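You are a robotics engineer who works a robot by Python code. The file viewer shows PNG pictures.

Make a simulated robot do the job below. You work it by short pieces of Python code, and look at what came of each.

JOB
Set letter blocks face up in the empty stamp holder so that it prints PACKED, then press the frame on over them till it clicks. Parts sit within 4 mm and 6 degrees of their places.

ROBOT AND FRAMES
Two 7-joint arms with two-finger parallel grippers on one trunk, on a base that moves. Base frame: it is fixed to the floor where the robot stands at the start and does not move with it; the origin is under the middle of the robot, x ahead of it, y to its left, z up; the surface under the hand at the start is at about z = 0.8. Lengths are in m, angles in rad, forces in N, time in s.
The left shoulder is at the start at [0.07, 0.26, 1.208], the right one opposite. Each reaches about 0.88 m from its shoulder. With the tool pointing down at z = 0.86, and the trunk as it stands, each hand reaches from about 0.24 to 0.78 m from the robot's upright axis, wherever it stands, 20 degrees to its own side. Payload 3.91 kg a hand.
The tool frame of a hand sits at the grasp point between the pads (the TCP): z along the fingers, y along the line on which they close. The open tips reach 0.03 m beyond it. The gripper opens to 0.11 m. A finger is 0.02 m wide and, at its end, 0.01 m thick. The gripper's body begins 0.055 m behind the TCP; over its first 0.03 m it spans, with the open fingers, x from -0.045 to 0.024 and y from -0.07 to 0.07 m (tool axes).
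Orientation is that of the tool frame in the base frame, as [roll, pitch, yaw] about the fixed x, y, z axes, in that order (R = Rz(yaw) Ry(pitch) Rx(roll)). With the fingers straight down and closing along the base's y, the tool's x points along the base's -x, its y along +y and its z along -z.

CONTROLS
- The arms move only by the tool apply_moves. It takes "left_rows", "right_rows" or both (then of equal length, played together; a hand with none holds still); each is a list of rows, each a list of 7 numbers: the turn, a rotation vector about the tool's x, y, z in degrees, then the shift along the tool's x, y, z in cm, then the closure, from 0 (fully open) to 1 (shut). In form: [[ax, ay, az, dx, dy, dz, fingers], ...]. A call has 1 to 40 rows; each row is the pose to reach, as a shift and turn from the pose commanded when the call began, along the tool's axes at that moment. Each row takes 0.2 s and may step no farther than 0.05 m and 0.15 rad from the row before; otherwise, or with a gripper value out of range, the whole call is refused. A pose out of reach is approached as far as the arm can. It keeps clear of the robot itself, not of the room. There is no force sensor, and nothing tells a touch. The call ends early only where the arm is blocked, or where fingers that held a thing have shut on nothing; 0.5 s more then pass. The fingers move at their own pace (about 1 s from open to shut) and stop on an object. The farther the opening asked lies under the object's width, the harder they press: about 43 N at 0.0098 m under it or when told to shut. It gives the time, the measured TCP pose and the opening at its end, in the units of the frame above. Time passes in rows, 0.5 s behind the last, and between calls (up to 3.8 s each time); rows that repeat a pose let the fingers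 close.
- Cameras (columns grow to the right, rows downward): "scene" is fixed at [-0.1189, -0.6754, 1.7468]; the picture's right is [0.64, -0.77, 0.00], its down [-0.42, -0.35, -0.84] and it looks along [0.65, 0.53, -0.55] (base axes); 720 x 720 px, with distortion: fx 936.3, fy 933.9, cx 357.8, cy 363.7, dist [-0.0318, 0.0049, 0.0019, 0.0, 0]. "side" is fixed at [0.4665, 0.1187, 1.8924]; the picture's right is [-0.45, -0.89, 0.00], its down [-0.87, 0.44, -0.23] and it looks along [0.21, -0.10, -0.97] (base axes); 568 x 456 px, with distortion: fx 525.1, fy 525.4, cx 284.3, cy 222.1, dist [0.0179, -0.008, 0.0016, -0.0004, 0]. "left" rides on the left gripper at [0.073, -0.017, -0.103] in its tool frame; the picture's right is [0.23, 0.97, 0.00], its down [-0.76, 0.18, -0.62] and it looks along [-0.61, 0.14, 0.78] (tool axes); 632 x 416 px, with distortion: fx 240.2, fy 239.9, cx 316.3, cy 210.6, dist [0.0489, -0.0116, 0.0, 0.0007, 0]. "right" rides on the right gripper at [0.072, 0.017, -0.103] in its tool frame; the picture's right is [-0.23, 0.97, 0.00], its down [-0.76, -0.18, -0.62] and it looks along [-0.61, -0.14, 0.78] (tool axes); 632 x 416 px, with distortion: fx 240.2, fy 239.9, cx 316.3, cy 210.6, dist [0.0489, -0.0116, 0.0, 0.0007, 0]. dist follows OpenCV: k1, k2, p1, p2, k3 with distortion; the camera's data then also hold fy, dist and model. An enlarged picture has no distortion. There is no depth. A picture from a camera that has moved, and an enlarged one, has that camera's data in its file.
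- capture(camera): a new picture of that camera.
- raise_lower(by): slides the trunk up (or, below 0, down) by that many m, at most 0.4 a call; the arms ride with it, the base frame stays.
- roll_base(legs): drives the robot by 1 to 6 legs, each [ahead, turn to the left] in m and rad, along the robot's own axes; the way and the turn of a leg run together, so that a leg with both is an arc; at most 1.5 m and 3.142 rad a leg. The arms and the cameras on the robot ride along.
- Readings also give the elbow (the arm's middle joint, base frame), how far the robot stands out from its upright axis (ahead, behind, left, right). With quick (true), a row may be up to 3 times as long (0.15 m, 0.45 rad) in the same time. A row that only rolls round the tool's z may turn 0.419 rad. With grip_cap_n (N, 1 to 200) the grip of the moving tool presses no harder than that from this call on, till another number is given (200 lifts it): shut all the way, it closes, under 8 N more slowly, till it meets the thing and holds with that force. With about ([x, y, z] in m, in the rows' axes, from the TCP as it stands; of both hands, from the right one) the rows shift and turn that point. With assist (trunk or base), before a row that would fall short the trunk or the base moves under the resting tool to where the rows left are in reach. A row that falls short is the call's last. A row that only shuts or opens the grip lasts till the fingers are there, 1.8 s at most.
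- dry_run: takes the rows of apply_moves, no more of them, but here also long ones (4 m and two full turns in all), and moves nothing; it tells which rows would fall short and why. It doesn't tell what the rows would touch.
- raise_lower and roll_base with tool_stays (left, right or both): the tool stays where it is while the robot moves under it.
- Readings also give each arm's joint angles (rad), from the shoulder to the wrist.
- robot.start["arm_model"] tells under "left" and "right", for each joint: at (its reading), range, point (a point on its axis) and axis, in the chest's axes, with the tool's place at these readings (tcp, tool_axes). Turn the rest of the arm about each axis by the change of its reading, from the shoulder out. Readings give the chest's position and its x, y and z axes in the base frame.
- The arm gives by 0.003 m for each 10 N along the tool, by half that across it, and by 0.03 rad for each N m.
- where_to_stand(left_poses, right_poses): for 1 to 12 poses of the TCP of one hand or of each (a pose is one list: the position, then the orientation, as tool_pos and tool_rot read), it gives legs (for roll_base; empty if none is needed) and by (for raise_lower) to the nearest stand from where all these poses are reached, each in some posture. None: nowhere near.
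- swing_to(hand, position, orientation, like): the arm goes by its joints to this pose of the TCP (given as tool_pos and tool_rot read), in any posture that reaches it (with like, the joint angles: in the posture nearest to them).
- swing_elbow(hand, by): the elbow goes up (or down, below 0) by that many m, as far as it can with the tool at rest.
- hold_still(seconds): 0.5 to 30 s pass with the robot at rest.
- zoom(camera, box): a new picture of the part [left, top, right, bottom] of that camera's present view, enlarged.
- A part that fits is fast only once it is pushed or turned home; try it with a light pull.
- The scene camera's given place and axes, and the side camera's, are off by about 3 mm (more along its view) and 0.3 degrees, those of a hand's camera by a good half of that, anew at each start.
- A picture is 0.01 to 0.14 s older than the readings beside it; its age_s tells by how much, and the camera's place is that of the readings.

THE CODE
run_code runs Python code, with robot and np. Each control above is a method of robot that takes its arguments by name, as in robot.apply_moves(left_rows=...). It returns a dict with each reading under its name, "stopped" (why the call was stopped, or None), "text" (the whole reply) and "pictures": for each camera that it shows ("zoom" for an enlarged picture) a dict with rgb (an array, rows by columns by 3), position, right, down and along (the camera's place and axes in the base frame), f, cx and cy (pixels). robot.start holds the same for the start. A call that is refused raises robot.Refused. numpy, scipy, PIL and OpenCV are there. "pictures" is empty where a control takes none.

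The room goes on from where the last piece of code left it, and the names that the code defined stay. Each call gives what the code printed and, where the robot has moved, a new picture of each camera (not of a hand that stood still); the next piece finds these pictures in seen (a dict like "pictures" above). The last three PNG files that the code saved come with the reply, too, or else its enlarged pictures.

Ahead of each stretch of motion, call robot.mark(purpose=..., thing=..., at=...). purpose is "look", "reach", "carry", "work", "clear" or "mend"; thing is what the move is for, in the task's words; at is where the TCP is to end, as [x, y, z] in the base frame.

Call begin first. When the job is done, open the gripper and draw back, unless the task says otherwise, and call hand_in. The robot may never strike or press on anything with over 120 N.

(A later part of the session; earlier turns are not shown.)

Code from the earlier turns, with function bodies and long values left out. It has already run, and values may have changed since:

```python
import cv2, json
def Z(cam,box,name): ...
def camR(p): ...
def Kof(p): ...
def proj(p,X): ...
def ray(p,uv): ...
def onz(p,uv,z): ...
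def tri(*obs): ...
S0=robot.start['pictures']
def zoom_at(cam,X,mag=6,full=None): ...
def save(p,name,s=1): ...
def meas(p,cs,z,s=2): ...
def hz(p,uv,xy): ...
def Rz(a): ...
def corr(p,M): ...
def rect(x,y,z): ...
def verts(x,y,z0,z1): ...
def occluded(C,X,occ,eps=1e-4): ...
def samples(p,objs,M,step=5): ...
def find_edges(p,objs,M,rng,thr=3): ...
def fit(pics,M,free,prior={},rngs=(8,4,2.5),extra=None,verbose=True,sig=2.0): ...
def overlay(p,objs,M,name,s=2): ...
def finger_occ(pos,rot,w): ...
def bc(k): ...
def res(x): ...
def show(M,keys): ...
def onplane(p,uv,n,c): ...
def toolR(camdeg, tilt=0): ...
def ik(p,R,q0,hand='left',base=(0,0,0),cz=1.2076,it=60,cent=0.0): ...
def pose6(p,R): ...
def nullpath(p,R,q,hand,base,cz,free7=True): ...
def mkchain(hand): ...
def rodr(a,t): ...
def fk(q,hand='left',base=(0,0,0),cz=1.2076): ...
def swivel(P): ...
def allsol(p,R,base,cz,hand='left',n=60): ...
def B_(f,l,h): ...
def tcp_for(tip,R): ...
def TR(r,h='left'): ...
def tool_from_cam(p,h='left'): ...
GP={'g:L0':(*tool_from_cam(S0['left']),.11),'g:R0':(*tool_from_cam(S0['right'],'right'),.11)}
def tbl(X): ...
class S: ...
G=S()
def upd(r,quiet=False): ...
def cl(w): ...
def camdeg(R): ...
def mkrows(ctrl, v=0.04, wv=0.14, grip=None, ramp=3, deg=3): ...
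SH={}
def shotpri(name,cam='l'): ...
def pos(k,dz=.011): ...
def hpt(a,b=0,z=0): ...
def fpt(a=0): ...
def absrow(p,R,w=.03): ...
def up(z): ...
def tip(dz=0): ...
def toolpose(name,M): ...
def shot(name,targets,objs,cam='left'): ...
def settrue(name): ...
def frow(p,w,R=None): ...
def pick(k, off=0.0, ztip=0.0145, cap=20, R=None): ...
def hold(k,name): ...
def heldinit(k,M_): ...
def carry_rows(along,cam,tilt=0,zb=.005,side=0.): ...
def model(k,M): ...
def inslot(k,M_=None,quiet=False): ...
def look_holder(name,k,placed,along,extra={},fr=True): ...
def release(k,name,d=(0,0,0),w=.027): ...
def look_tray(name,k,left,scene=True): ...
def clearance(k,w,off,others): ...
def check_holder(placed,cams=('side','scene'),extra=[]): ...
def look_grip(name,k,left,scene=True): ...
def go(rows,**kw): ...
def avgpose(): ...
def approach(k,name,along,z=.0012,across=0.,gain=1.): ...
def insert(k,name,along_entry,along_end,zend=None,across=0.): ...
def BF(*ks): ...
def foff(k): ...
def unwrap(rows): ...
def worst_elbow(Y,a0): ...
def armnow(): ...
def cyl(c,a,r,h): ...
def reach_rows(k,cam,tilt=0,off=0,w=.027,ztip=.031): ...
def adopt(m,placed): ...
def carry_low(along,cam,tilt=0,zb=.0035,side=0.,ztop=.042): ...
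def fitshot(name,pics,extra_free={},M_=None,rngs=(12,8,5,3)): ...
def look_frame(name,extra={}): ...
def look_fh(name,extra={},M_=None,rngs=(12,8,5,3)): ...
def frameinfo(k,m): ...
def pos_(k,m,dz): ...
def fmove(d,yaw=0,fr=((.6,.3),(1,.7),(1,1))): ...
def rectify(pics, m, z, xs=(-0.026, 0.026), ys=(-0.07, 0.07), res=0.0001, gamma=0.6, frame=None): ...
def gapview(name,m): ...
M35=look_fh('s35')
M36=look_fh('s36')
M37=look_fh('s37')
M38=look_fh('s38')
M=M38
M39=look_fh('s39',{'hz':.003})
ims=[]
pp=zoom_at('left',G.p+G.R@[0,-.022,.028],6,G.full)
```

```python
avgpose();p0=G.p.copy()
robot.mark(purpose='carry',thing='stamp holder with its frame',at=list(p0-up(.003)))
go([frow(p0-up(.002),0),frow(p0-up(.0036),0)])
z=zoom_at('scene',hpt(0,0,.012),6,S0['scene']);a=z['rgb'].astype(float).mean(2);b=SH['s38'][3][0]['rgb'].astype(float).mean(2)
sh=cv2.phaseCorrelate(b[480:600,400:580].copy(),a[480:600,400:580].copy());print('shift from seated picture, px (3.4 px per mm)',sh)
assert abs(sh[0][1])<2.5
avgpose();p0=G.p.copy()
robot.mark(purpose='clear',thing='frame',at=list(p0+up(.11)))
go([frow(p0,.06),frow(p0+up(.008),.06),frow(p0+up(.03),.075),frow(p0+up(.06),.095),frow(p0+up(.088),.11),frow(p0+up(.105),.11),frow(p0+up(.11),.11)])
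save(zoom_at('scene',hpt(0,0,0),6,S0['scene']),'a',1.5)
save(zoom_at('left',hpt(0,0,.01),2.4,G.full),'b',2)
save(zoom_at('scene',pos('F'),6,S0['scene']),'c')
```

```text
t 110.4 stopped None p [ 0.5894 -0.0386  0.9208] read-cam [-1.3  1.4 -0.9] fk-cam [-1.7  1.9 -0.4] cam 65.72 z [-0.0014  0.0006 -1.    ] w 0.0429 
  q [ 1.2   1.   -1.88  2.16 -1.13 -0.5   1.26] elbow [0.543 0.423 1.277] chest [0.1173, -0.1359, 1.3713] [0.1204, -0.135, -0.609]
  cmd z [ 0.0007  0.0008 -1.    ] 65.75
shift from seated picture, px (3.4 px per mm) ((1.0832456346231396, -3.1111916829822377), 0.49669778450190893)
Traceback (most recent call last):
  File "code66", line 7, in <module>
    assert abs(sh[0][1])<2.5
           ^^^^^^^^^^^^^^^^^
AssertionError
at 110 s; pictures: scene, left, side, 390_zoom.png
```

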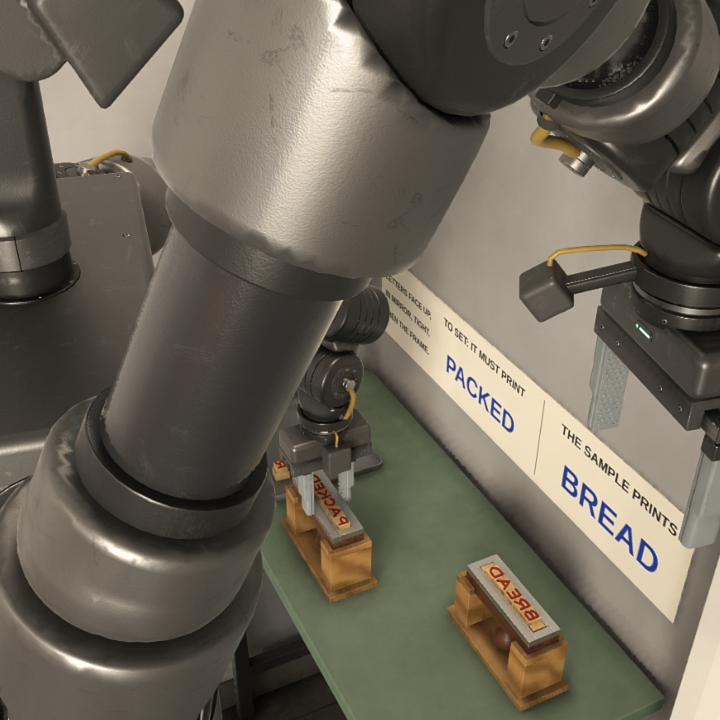

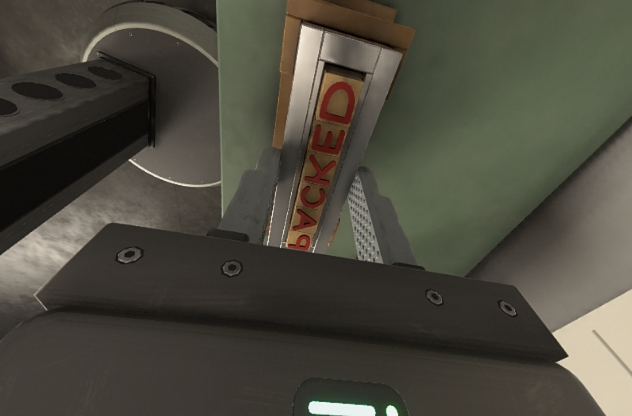

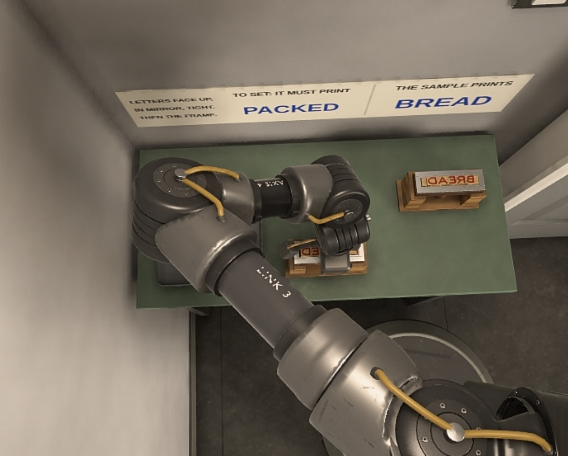

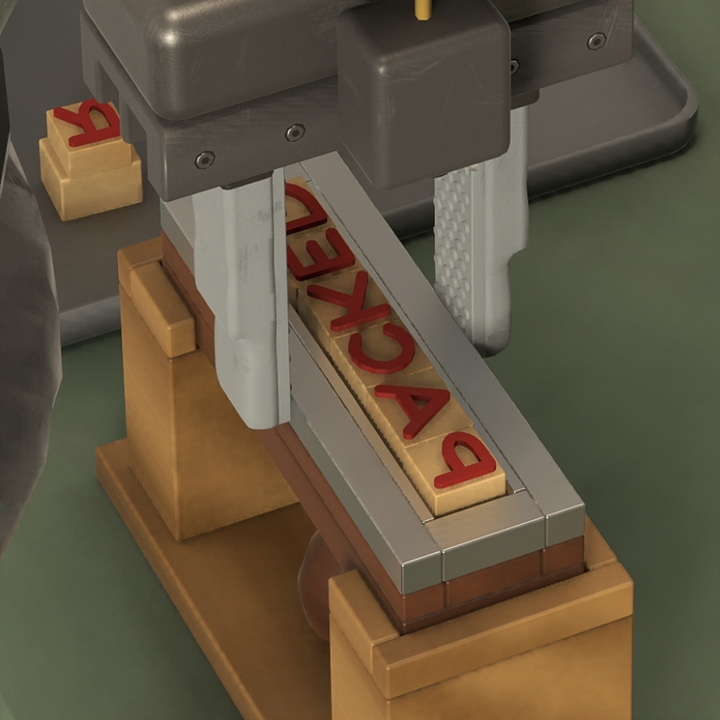

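```python
avgpose();print(G.p)
```

```text
[ 0.5884 -0.0375  0.9204]
at 110 s; pictures: none, as the robot has not moved
```

```python
avgpose();p0=G.p.copy()-up(.0005)
robot.mark(purpose='clear',thing='frame',at=[float(v) for v in p0+up(.11)])
go([frow(p0,.06),frow(p0+up(.008),.06),frow(p0+up(.03),.075),frow(p0+up(.06),.095),frow(p0+up(.088),.11),frow(p0+up(.105),.11),frow(p0+up(.11),.11)])
save(zoom_at('scene',hpt(0,0,0),6,S0['scene']),'a',1.5)
save(zoom_at('left',hpt(0,0,.01),2.4,G.full),'b',2)
save(zoom_at('scene',pos('F'),6,S0['scene']),'c')
```

```text
t 112.3 stopped None p [ 0.587  -0.0364  1.0291] read-cam [-0.7 -0.3  0.6] fk-cam [ 0.   1.  -0.1] cam 65.67 z [ 0.0005 -0.0036 -1.    ] w 0.1101 
  q [ 1.6   1.03 -2.    2.42 -1.28 -0.3   1.53] elbow [0.552 0.429 1.368] chest [0.1181, -0.1358, 1.3732] [0.1204, -0.135, -0.609]
  cmd z [ 0.0007 -0.0003 -1.    ] 65.75
at 112 s; pictures: scene, left, side, a.png, b.png, c.png
```

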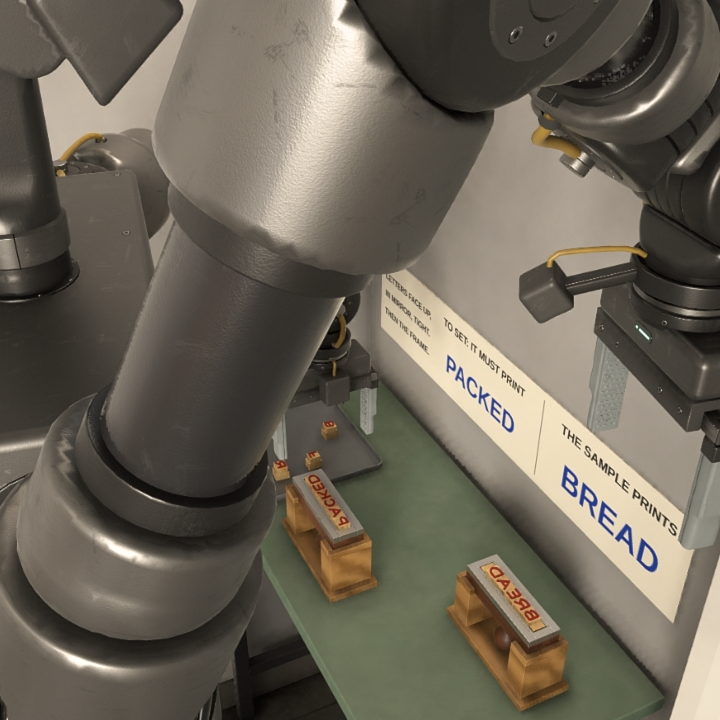

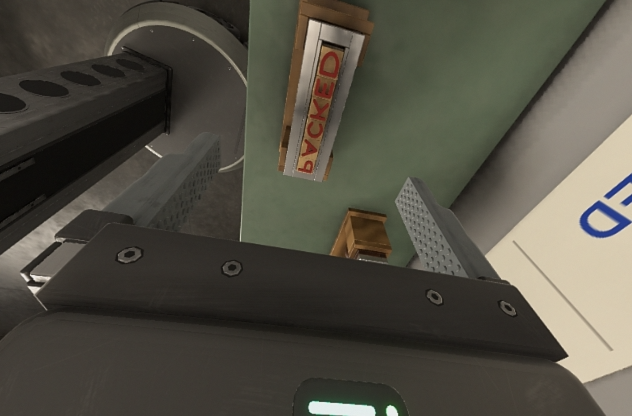

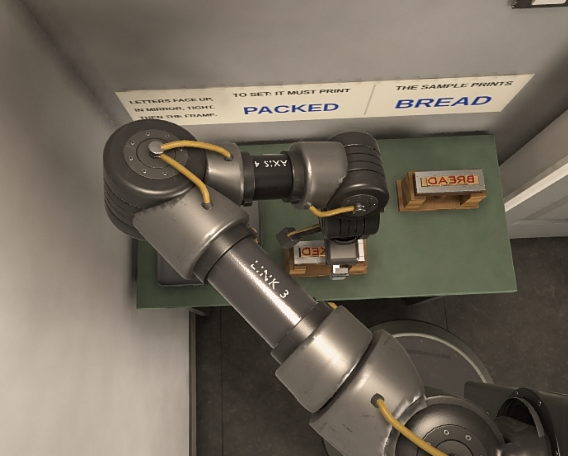

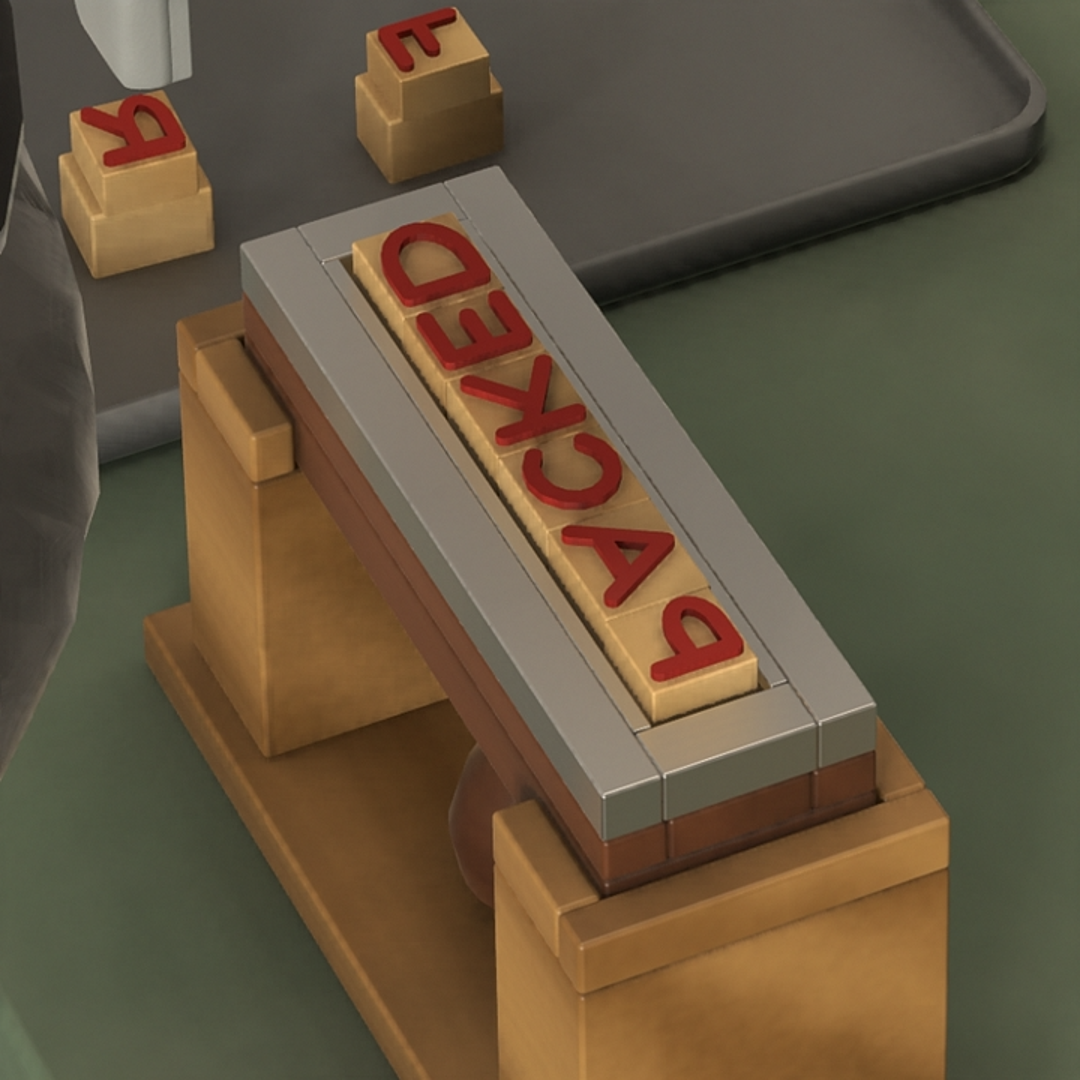

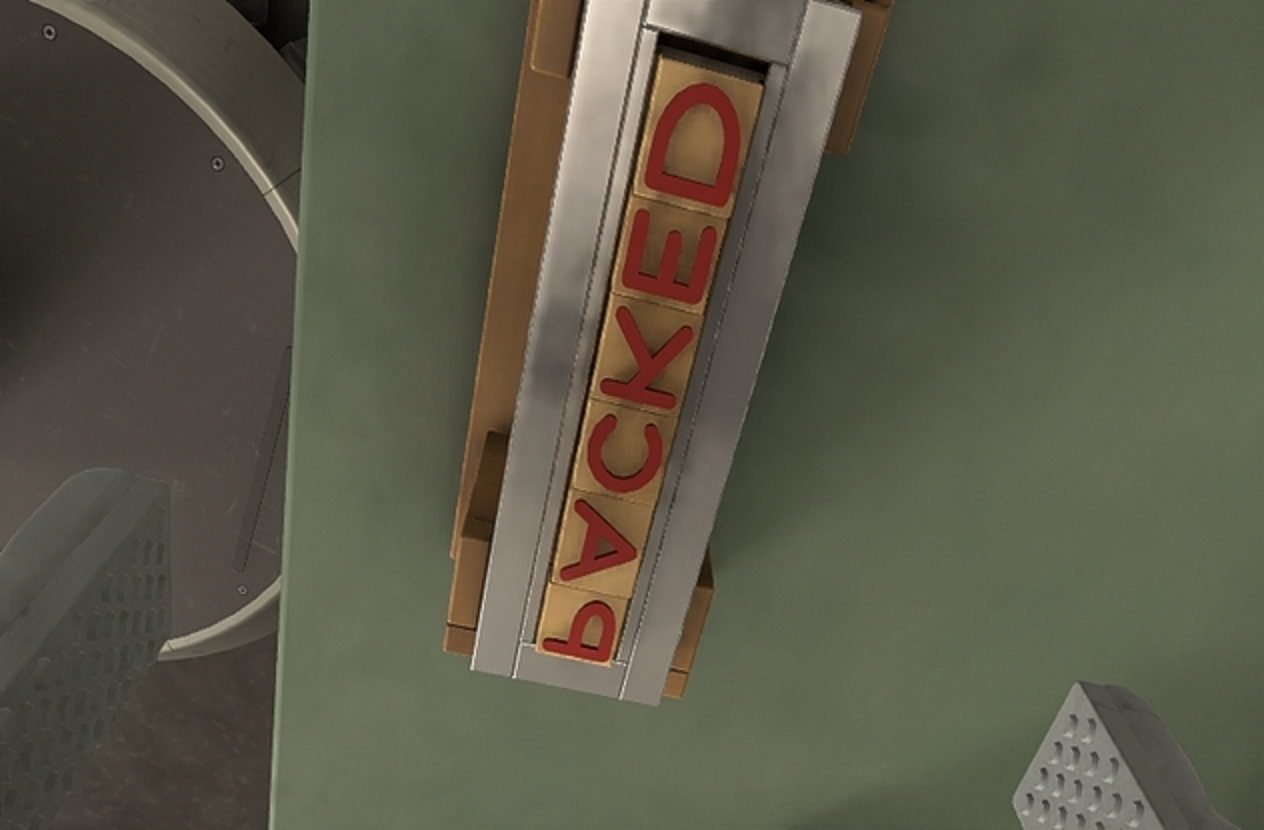

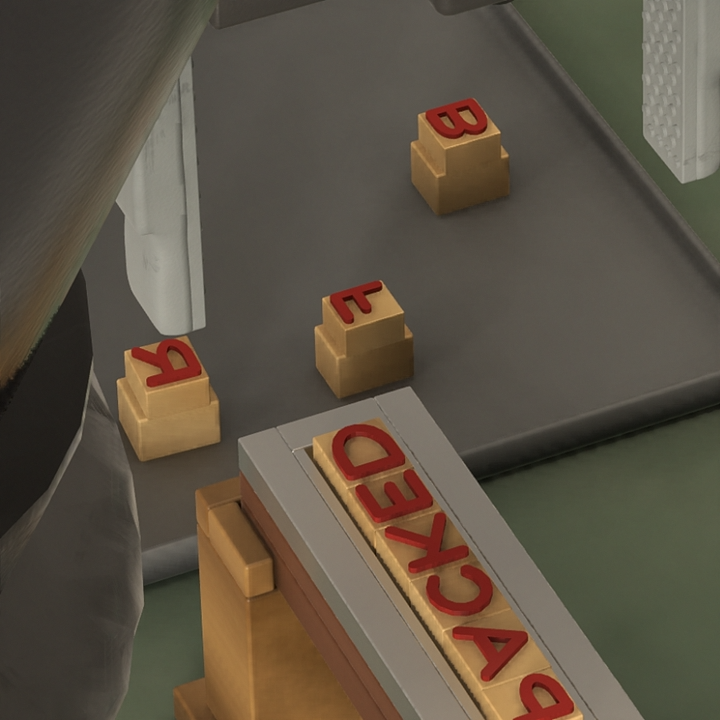

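```python
from PIL import Image
z=robot.zoom(camera='scene',box=[440,540,590,690])['pictures']['zoom']['rgb']
z2=robot.zoom(camera='scene',box=[265,455,395,585])['pictures']['zoom']['rgb']
a=Image.fromarray(z).resize((720,720));b=Image.fromarray(z2).resize((720,720))
im=Image.new('RGB',(1440,720));im.paste(b,(0,0));im.paste(a,(720,0));im.save('a.png')
l=robot.zoom(camera='left',box=[220,0,420,200])['pictures']['zoom']['rgb']
Image.fromarray(l).rotate(100,resample=Image.BICUBIC).transpose(Image.FLIP_LEFT_RIGHT).save('b.png')
```

```text
at 112 s; pictures: a.png, b.png
```

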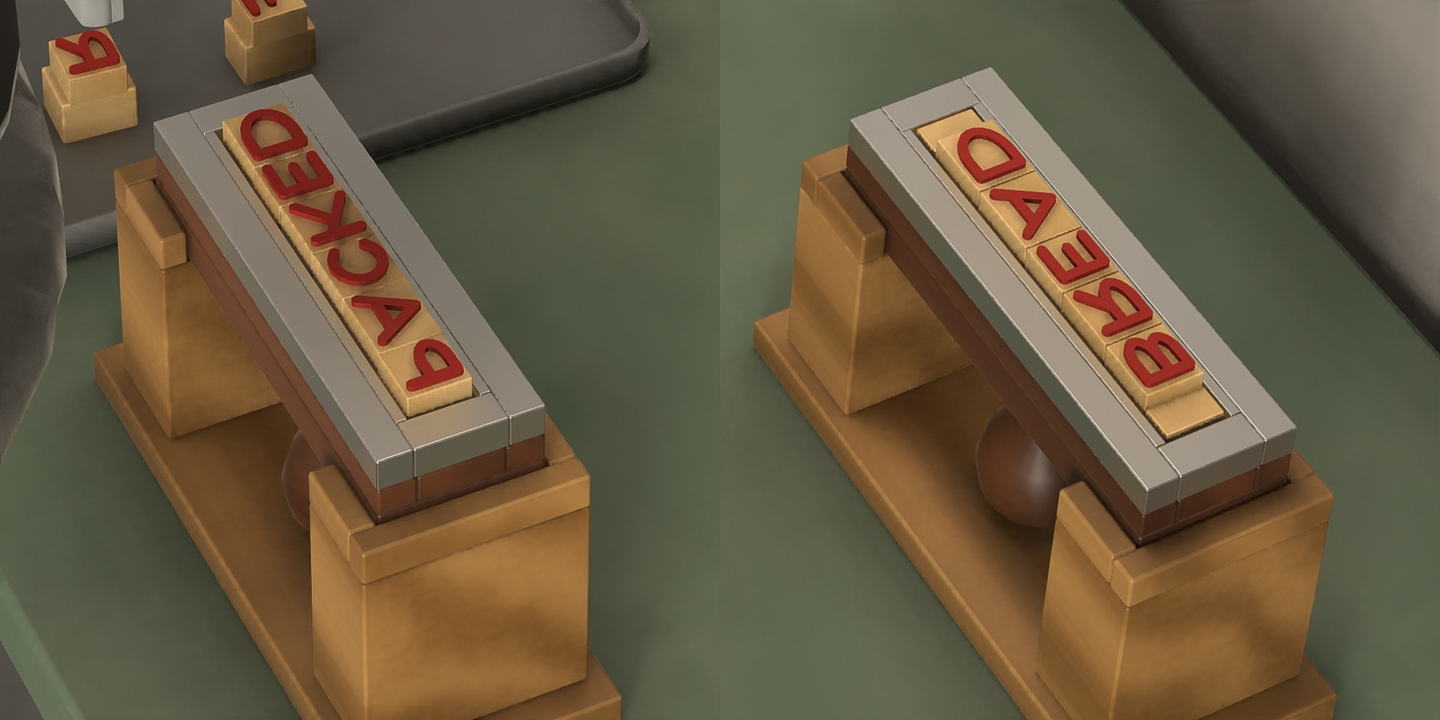

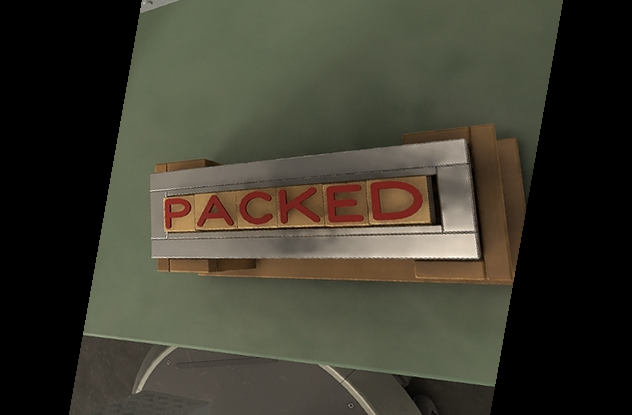

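Request:
hand_in()

```text
Handed in.
```

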